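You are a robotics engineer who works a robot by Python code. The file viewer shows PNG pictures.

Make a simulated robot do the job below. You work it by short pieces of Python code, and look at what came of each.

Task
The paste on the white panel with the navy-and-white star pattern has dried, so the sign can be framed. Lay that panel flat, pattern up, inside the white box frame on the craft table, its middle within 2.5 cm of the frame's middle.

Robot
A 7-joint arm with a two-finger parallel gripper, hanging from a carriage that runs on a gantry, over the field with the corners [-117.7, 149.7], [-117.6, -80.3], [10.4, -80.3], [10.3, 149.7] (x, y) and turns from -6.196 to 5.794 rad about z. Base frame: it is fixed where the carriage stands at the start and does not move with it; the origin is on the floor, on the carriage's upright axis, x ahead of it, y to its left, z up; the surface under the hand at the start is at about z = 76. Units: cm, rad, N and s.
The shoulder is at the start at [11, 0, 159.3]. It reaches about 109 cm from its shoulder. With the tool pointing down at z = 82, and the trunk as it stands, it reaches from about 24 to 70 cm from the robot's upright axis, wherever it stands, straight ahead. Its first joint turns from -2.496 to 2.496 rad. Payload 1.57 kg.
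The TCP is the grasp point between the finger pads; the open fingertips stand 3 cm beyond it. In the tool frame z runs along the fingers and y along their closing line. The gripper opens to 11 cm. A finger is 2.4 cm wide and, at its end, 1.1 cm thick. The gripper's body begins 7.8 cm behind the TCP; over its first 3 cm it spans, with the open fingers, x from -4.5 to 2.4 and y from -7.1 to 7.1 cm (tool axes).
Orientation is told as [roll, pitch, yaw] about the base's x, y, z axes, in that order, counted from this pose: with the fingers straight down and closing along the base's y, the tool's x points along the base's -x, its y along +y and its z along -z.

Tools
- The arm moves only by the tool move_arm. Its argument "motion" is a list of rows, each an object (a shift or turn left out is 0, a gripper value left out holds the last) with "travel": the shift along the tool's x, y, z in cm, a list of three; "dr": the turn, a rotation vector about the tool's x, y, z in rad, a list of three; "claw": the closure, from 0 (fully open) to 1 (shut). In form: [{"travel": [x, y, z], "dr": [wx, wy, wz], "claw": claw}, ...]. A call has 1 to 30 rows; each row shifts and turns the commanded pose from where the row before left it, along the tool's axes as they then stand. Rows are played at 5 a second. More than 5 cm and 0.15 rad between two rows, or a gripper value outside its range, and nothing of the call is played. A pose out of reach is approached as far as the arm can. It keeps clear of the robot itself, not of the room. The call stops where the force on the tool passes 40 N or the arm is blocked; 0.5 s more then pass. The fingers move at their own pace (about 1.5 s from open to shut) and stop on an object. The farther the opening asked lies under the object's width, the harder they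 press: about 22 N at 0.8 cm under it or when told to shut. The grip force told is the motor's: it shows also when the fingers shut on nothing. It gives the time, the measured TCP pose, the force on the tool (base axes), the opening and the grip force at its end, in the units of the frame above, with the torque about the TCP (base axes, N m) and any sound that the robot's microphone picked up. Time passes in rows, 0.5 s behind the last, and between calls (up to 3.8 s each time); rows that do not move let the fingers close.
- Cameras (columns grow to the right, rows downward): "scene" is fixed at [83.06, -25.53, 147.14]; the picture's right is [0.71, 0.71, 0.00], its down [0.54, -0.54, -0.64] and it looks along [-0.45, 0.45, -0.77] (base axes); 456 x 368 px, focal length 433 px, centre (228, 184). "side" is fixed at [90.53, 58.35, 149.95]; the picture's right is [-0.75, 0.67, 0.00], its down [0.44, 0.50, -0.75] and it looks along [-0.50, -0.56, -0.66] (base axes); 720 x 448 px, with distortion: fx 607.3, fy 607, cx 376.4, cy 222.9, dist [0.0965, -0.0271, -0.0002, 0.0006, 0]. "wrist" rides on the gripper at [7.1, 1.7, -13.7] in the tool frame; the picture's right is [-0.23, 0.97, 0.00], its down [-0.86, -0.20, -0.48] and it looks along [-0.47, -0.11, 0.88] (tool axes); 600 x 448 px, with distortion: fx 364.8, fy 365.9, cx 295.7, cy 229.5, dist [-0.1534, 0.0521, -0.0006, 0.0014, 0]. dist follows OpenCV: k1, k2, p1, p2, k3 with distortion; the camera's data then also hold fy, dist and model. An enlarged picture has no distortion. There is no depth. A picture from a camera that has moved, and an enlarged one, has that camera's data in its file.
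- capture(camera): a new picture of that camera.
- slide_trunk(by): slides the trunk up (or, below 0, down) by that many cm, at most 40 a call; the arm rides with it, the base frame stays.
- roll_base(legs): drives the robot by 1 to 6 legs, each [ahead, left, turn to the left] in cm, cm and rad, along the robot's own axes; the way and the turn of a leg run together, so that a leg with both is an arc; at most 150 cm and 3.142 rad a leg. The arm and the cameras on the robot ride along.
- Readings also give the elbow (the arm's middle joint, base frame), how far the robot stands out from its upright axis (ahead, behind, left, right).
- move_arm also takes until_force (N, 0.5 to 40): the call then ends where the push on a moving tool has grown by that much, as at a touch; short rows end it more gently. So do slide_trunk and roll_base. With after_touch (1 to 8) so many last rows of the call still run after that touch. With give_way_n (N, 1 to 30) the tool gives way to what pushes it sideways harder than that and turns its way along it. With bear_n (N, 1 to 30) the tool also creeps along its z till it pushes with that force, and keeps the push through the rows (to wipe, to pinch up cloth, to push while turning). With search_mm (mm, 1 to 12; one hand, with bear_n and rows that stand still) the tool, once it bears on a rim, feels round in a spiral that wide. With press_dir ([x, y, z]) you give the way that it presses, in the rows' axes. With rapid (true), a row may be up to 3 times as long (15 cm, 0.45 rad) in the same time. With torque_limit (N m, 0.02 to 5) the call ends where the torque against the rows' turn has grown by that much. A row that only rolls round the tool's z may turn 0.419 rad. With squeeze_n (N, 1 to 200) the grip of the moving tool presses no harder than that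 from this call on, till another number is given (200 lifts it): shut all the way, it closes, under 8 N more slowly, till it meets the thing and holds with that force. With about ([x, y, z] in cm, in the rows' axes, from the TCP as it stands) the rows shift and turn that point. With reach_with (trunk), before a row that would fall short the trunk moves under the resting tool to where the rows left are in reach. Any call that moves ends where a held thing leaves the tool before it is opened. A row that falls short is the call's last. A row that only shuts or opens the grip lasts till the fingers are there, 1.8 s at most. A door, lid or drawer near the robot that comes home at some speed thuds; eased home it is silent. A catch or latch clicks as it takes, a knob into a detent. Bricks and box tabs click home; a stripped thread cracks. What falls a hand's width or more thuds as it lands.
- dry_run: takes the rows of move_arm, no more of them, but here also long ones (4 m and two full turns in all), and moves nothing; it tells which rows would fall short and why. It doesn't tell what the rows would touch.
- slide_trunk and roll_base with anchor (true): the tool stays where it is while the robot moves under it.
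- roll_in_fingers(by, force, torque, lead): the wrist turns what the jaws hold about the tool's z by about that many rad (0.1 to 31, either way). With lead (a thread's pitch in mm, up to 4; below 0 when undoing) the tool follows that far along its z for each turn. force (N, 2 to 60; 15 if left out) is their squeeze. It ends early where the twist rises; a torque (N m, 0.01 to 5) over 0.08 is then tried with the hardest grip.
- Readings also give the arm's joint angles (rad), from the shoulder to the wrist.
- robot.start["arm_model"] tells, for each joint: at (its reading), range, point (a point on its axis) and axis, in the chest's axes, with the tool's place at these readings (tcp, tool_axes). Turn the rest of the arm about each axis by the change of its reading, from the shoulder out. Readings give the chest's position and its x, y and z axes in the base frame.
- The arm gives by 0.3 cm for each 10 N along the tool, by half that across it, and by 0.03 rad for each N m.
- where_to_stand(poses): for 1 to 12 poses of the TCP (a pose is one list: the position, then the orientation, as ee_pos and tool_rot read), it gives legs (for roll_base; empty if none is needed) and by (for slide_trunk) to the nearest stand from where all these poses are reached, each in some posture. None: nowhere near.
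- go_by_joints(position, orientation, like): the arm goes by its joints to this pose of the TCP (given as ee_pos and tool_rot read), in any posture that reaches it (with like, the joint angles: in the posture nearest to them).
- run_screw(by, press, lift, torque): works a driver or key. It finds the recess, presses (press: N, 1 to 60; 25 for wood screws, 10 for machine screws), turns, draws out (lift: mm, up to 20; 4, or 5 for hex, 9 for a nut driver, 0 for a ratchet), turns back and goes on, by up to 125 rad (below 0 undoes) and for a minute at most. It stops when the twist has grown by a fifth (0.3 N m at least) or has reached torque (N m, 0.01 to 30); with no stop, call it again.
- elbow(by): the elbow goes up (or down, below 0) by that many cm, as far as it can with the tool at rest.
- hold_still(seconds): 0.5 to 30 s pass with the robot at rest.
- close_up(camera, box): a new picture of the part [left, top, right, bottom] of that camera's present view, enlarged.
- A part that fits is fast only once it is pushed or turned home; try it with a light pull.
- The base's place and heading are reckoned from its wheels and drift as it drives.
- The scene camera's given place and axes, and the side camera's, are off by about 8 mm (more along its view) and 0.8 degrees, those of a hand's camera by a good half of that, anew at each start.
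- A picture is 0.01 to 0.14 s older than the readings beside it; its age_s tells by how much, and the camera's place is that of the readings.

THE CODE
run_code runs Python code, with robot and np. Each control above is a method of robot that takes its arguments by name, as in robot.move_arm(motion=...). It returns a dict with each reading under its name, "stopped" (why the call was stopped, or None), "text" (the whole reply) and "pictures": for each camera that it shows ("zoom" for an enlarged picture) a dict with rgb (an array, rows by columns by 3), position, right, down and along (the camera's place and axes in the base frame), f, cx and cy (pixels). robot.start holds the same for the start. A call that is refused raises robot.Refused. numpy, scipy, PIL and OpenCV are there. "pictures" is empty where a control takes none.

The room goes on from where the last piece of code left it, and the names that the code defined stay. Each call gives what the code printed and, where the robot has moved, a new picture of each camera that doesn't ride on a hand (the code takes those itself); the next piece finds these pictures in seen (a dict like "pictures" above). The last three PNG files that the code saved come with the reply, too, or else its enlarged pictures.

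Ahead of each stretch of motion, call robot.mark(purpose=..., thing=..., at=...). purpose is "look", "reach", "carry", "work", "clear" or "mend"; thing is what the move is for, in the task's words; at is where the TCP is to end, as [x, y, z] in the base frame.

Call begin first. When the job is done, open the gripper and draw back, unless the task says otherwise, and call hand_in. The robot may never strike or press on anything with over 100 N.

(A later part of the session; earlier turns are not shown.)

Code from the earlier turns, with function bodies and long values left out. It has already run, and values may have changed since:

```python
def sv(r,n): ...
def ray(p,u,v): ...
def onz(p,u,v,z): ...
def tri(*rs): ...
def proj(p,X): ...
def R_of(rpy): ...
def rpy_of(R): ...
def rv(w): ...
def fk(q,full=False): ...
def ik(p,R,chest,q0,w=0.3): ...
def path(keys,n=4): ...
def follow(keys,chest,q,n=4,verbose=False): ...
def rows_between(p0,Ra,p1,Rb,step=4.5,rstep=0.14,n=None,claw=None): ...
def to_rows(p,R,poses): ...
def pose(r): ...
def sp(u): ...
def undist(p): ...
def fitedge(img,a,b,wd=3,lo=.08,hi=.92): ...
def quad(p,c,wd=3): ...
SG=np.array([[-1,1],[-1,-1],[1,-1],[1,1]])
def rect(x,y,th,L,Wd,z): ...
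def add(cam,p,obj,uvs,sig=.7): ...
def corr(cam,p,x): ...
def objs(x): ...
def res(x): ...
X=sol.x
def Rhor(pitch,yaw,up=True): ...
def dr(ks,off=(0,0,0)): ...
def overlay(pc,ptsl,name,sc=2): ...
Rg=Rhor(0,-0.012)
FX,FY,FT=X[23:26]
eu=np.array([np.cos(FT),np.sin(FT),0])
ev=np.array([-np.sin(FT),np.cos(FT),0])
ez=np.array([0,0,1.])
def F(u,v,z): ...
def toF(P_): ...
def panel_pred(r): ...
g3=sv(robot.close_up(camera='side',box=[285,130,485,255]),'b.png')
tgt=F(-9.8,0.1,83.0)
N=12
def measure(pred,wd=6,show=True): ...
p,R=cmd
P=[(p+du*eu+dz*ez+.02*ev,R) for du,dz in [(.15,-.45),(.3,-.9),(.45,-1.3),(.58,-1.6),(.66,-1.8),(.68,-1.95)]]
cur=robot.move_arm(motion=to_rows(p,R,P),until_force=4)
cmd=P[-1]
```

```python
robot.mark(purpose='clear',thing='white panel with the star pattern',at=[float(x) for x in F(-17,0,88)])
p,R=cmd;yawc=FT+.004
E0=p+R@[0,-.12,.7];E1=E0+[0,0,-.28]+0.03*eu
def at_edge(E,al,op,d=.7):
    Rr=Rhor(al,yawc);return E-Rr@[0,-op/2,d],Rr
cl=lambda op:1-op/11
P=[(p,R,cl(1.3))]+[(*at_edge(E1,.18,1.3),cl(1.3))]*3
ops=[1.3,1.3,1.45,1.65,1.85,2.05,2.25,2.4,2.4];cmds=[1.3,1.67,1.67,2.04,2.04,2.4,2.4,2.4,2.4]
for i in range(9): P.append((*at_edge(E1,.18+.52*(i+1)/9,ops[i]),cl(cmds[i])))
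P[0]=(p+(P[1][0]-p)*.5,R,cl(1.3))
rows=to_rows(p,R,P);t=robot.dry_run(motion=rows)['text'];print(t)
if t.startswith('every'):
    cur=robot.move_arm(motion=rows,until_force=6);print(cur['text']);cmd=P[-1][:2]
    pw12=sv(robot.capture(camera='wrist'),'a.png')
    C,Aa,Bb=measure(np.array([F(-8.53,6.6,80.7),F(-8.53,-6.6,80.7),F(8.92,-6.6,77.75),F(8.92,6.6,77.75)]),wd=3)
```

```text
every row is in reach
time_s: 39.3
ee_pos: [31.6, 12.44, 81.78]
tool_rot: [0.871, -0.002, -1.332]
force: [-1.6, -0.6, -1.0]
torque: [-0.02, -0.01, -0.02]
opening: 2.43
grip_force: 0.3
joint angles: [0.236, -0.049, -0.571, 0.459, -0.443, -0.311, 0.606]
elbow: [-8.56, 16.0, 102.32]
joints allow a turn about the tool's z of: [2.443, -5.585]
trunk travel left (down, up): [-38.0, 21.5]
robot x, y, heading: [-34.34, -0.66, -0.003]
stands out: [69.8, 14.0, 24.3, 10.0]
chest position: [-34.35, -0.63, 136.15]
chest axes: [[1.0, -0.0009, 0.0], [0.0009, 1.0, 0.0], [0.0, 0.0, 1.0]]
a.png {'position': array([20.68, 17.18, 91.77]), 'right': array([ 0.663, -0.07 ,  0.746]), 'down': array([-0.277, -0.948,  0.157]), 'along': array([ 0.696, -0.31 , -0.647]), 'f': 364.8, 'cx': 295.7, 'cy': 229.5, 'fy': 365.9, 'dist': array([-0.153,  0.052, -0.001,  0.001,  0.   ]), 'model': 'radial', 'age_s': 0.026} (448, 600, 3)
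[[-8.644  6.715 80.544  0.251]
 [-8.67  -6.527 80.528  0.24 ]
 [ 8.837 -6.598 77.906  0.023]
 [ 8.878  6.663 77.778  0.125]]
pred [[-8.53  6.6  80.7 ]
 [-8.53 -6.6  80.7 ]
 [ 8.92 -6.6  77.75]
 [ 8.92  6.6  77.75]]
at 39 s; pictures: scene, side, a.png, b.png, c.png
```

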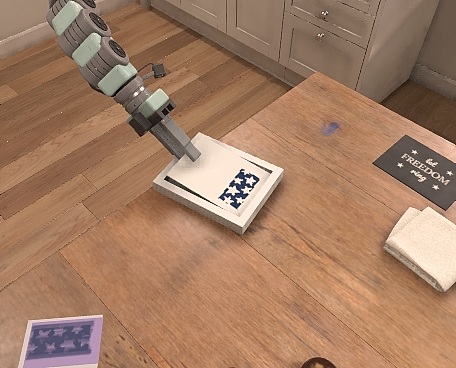

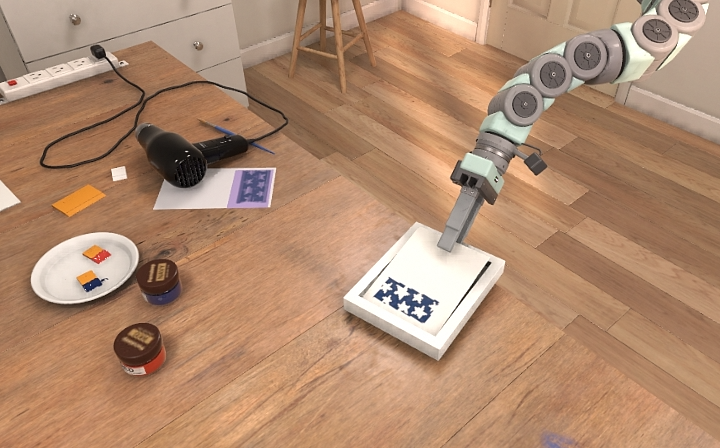

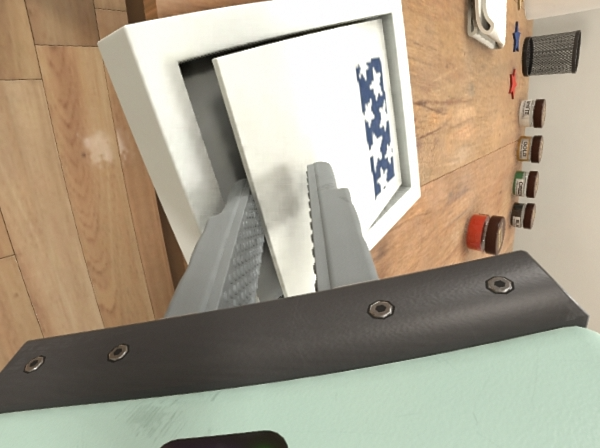

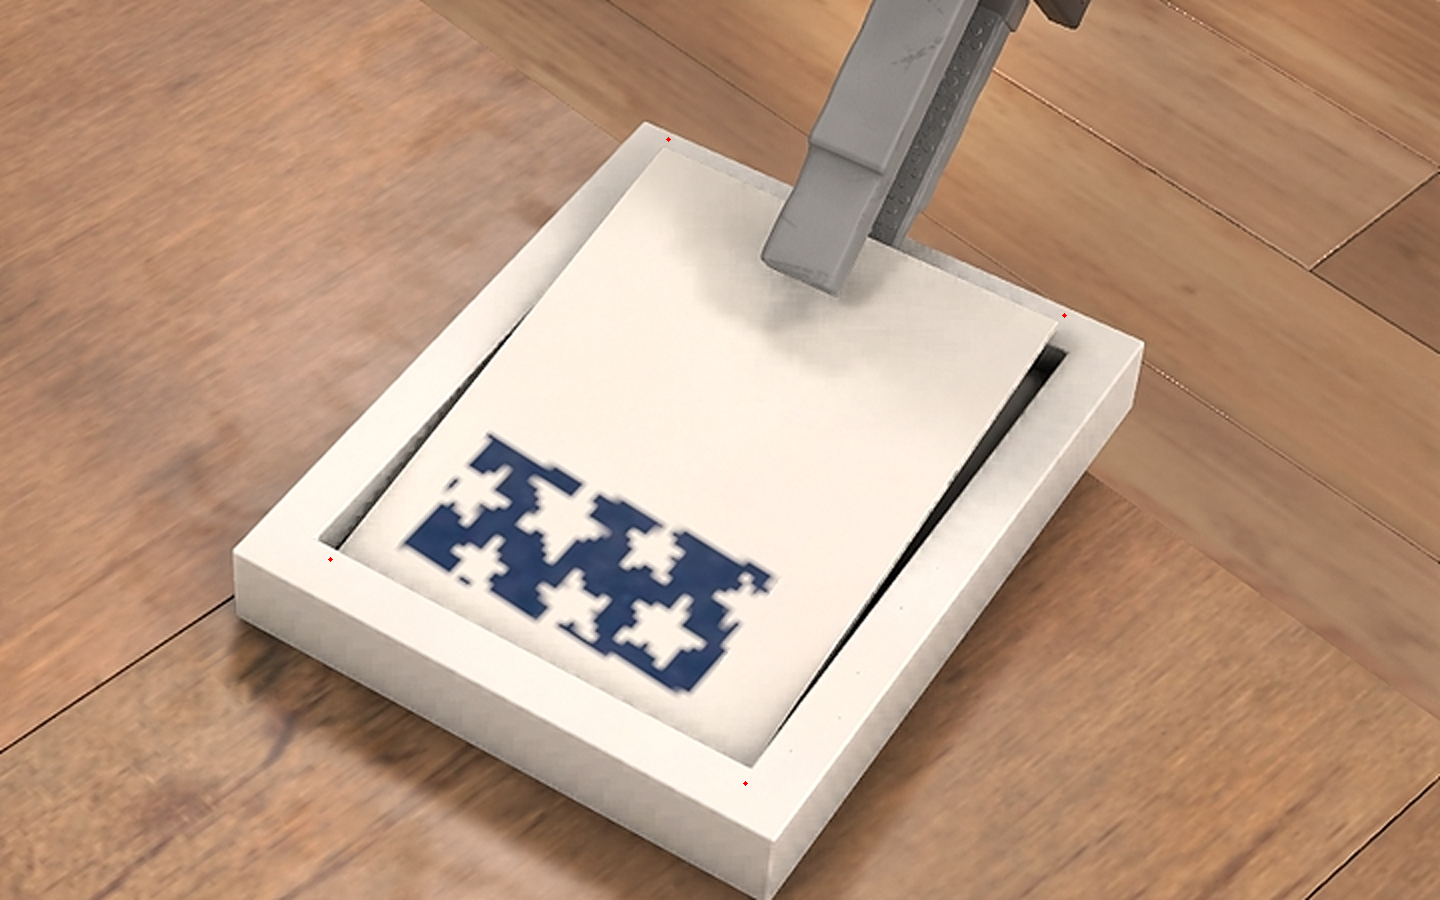

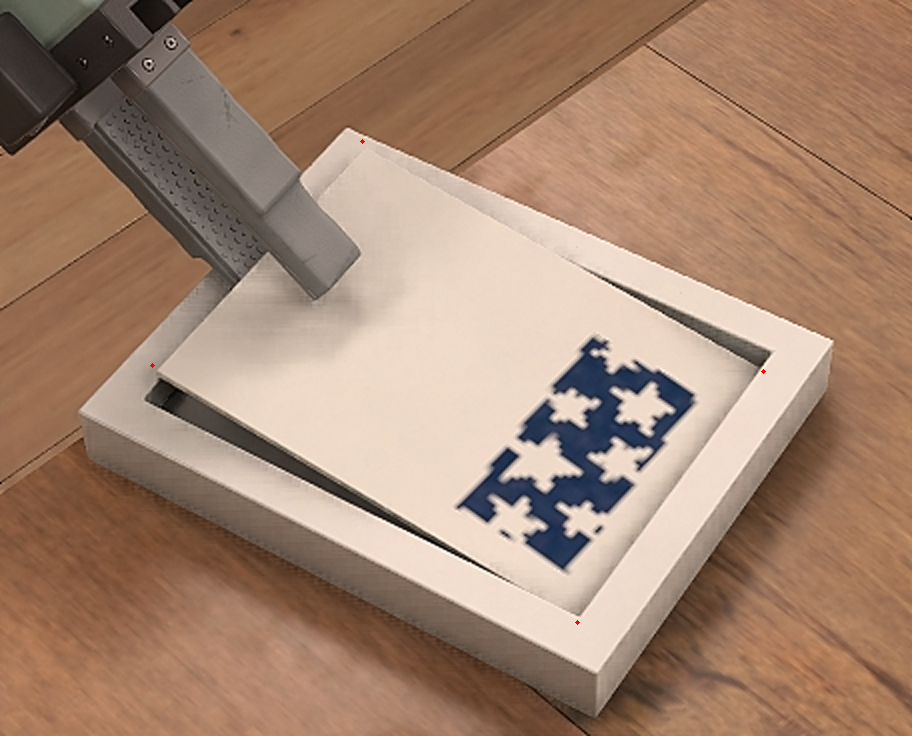

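```python
print(toF(tri(ray(Aa,664/2,149/2),ray(Bb,157/2,372/2))[0]),toF(tri(ray(Aa,1057/2,323/2),ray(Bb,366/2,147/2))[0]))
p,R=cmd;tz=R[:,2]
P=[(p-tz*d,R) for d in np.arange(1,7)*.3]
q=P[-1][0];P+=[(q+(-eu*.3+ez*.06)*k,R) for k in range(1,6)]
cur=robot.move_arm(motion=to_rows(p,R,P),until_force=6);print(cur['text']);cmd=P[-1][:2]
pw13=sv(robot.capture(camera='wrist'),'a.png')
g5=sv(robot.close_up(camera='side',box=[335,200,525,360]),'b.png')
g6=sv(robot.close_up(camera='scene',box=[143,110,293,238]),'c.png')
```

```text
[-8.475 -6.533 80.256] [-8.403  6.647 80.384]
time_s: 41.9
ee_pos: [28.88, 11.64, 83.31]
tool_rot: [0.871, -0.004, -1.331]
force: [-0.1, 0.4, -0.8]
torque: [-0.01, 0.01, -0.02]
opening: 2.42
grip_force: 0.0
joint angles: [0.045, -0.052, -0.504, 0.522, -0.384, -0.351, 0.721]
elbow: [-11.33, 15.33, 100.58]
joints allow a turn about the tool's z of: [2.443, -5.585]
trunk travel left (down, up): [-38.0, 21.5]
robot x, y, heading: [-34.34, -0.66, -0.001]
stands out: [67.0, 14.0, 23.8, 10.0]
chest position: [-34.36, -0.63, 136.11]
chest axes: [[1.0, -0.0009, -0.0001], [0.0009, 1.0, 0.0], [0.0001, 0.0, 1.0]]
a.png {'position': array([17.84, 16.4 , 93.28]), 'right': array([ 0.663, -0.069,  0.746]), 'down': array([-0.278, -0.948,  0.159]), 'along': array([ 0.696, -0.312, -0.647]), 'f': 364.8, 'cx': 295.7, 'cy': 229.5, 'fy': 365.9, 'dist': array([-0.153,  0.052, -0.001,  0.001,  0.   ]), 'model': 'radial', 'age_s': 0.04} (448, 600, 3)
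b.png {'position': array([ 90.53,  58.35, 149.95]), 'right': array([-0.746,  0.666,  0.   ]), 'down': array([ 0.442,  0.496, -0.747]), 'along': array([-0.498, -0.558, -0.664]), 'f': 1714.9, 'cx': 209.8, 'cy': 64.6, 'age_s': 0.02} (450, 720, 3)
c.png {'position': array([ 83.06, -25.53, 147.14]), 'right': array([0.708, 0.707, 0.   ]), 'down': array([ 0.542, -0.543, -0.642]), 'along': array([-0.453,  0.454, -0.767]), 'f': 1244.7, 'cx': 256.8, 'cy': 212.8, 'age_s': 0.041} (368, 456, 3)
at 42 s; pictures: scene, side, a.png, b.png, c.png
```

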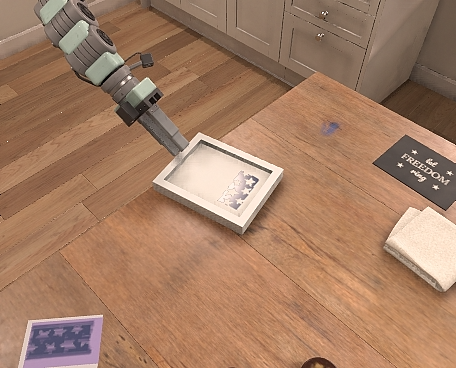

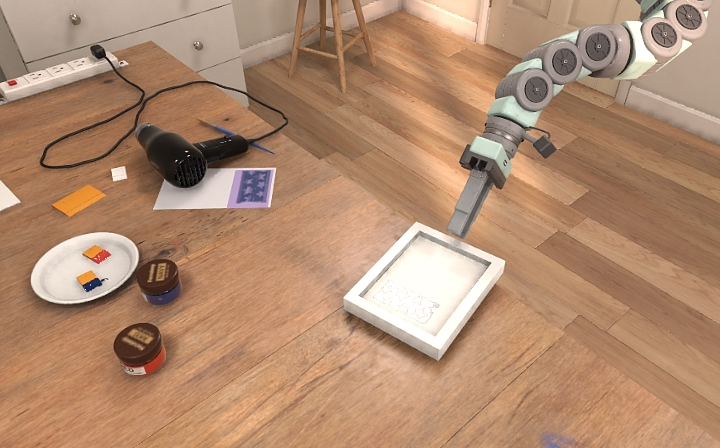

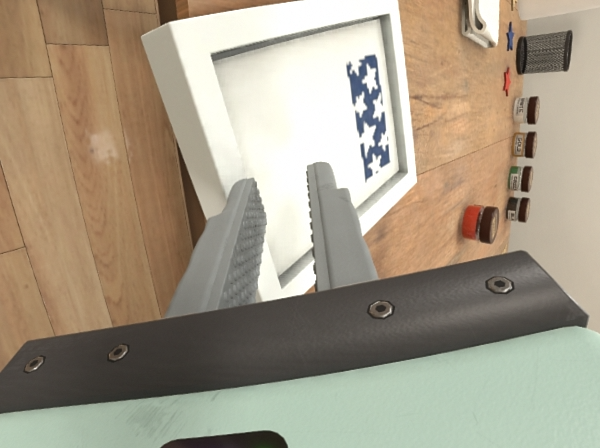

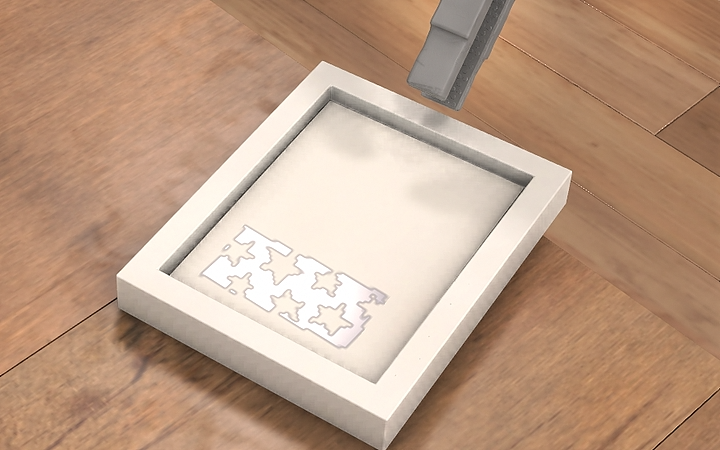

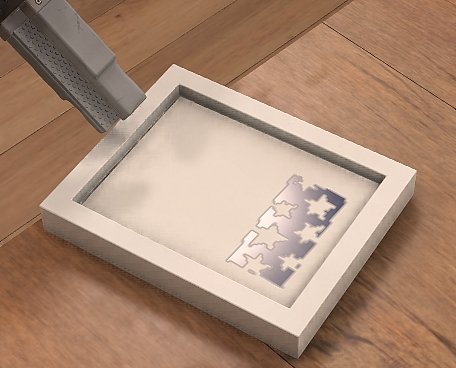

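```python
G5,G6=corr('side',g5,X),corr('scene',g6,X)
print('near right',toF(onz(G5,331,101,77.75)),'near left',toF(onz(G6,181,97,77.75)),'far left',toF(onz(pw13,378,19,77.75)),'far right',toF(onz(pw13,400,171,77.75)))
pan=[F(a*8.85,b*6.6,77.75) for a,b in SG]
p,R=cmd;tz=R[:,2]
P=[(p-tz*1+ez*.8,R),(p-tz*2.5+ez*2,R),(p-tz*4.5+ez*3,R,0),(p-tz*6.5+ez*3.5,R,0),(p-tz*8+ez*3.7,R,0),(p-tz*9+ez*3.8,R,0),(p-tz*9.5+ez*3.8,R,0)]
rows=to_rows(p,R,P);t=robot.dry_run(motion=rows)['text'];print(t,P[-1][0])
overlay(pw13,pan+list(objs(X)['FI']),'a.png');overlay(G5,pan,'b.png');overlay(G6,pan,'c.png')
```

```text
near right [-8.823 -6.662 77.75 ] near left [-8.707  6.585 77.75 ] far left [ 8.16   7.271 77.75 ] far right [ 8.759 -6.098 77.75 ]
would fall short: row 4, 5, 6, 7 (row 4: joint 4 at its end (1 is at the shoulder); short by 0.9 cm and 0.0 rad; the last pose is in reach with the trunk moved by 10.0 cm; with reach_with the robot looks for a place from which the rows are in reach) [21.782 10.044 93.275]
at 42 s; pictures: scene, side, a.png, b.png, c.png
```

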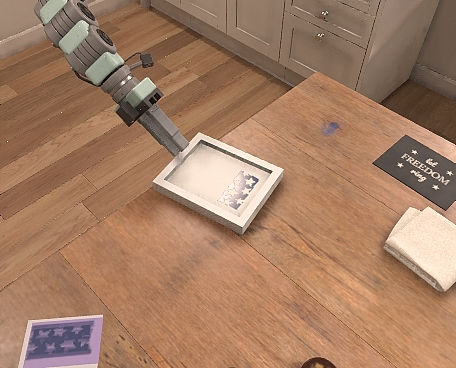

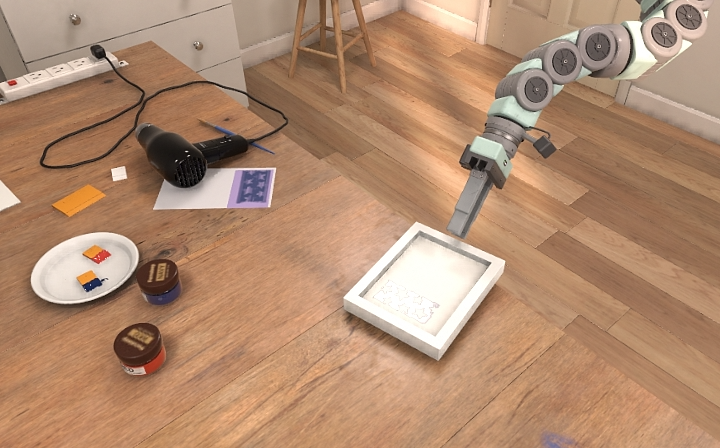

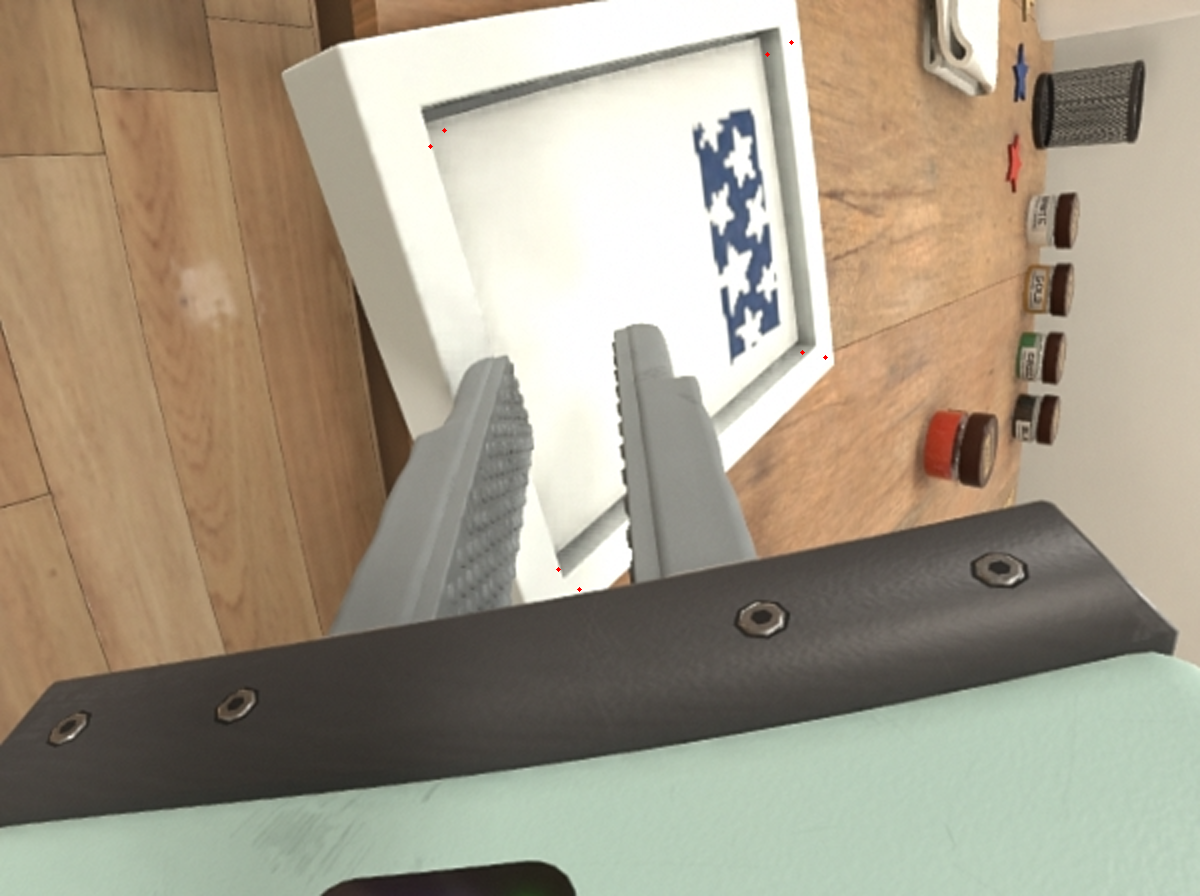

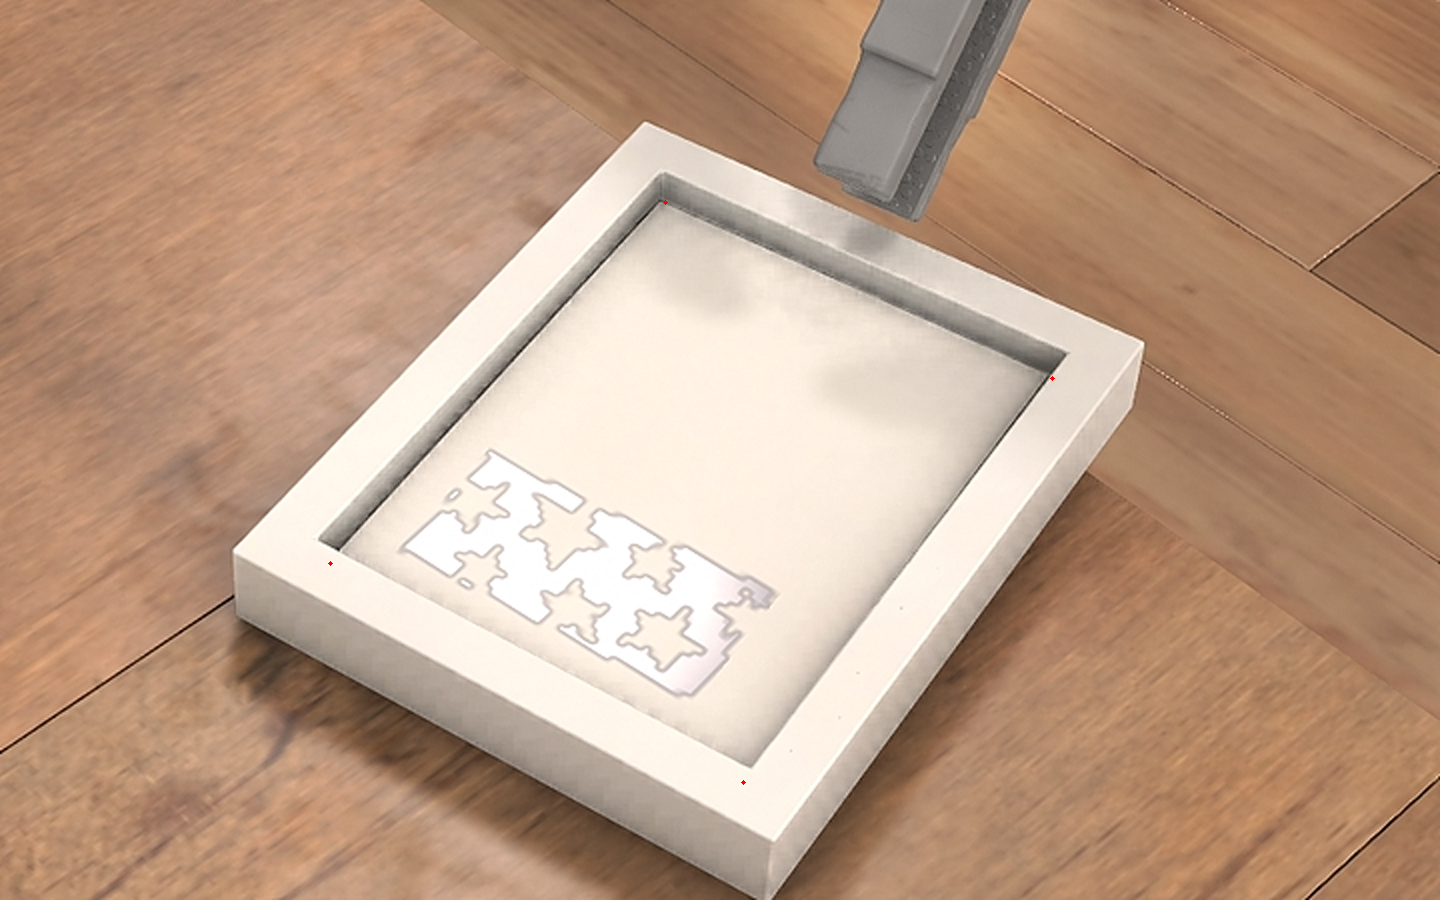

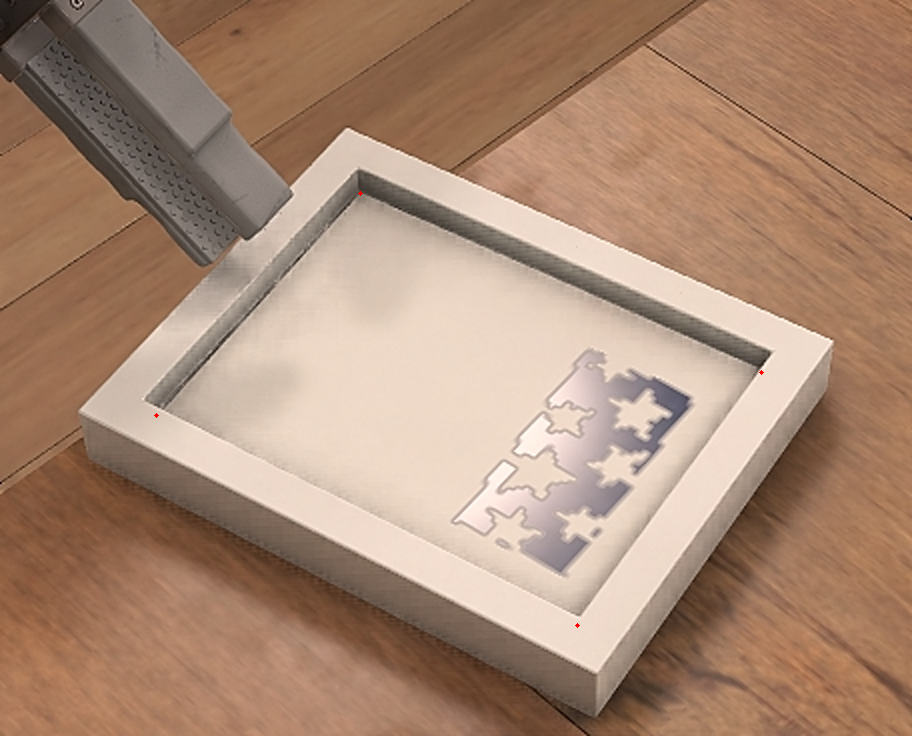

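```python
robot.mark(purpose='clear',thing='white panel with the star pattern',at=[float(x) for x in cmd[0]+12*ez-5*eu])
cur=robot.slide_trunk(by=12);print(cur['ee_pos'],cur['stopped'])
p,R=pose(cur)
rows=to_rows(p,R,rows_between(p,R,p-5*eu,R,n=6,claw=0))
t=robot.dry_run(motion=rows)['text'];print(t)
if t.startswith('every') and p[2]>92:
    cur=robot.move_arm(motion=rows);print(cur['text'])
sv(robot.capture(camera='wrist'),'a.png');sv(robot.close_up(camera='side',box=[335,215,515,365]),'b.png');
```

```text
[28.76, 11.74, 95.21] None
every row is in reach
time_s: 45.5
ee_pos: [23.9, 10.69, 95.27]
tool_rot: [0.876, -0.001, -1.326]
force: [0.1, -0.8, -0.1]
torque: [-0.01, -0.02, 0.01]
opening: 10.98
grip_force: 0.1
joint angles: [-0.075, -0.091, -0.52, 0.574, -0.333, -0.365, 0.661]
elbow: [-15.81, 15.39, 112.43]
joints allow a turn about the tool's z of: [2.443, -5.585]
trunk travel left (down, up): [-50.0, 9.5]
robot x, y, heading: [-34.34, -0.66, -0.003]
stands out: [64.8, 14.0, 23.8, 10.0]
chest position: [-34.32, -0.54, 148.07]
chest axes: [[1.0, -0.0009, 0.0001], [0.0009, 1.0, 0.0], [-0.0001, 0.0, 1.0]]
a.png {'position': array([ 12.95,  15.17, 105.29]), 'right': array([ 0.659, -0.071,  0.749]), 'down': array([-0.276, -0.949,  0.152]), 'along': array([ 0.7  , -0.307, -0.645]), 'f': 364.8, 'cx': 295.7, 'cy': 229.5, 'fy': 365.9, 'dist': array([-0.153,  0.052, -0.001,  0.001,  0.   ]), 'model': 'radial', 'age_s': 0.022} (448, 600, 3)
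b.png {'position': array([ 90.53,  58.35, 149.95]), 'right': array([-0.746,  0.666,  0.   ]), 'down': array([ 0.442,  0.496, -0.747]), 'along': array([-0.498, -0.558, -0.664]), 'f': 1830.9, 'cx': 214.5, 'cy': 23.7, 'age_s': 0.036} (450, 720, 3)
at 46 s; pictures: scene, side, a.png, b.png
```

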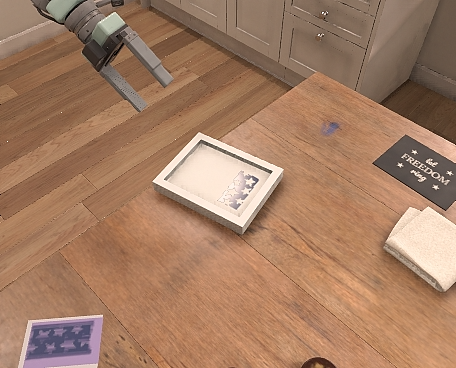

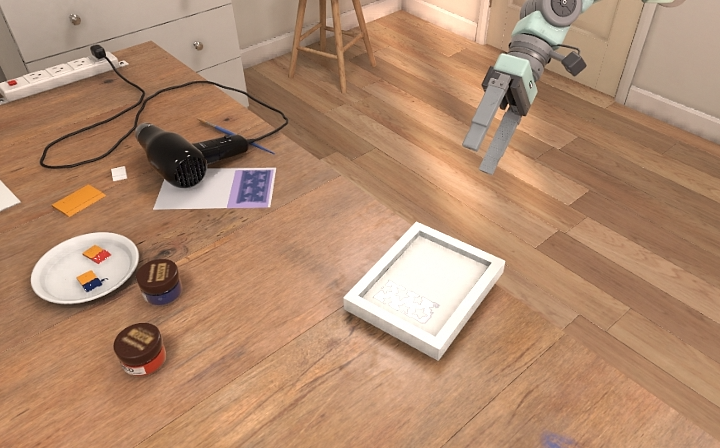

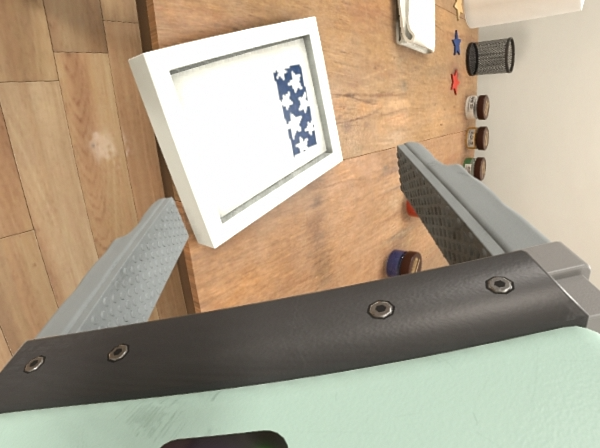

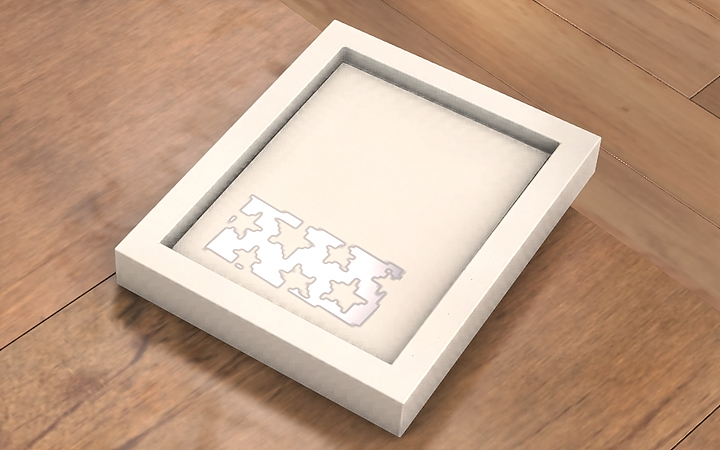

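Request:
hand_in()

```text
Handed in.
```

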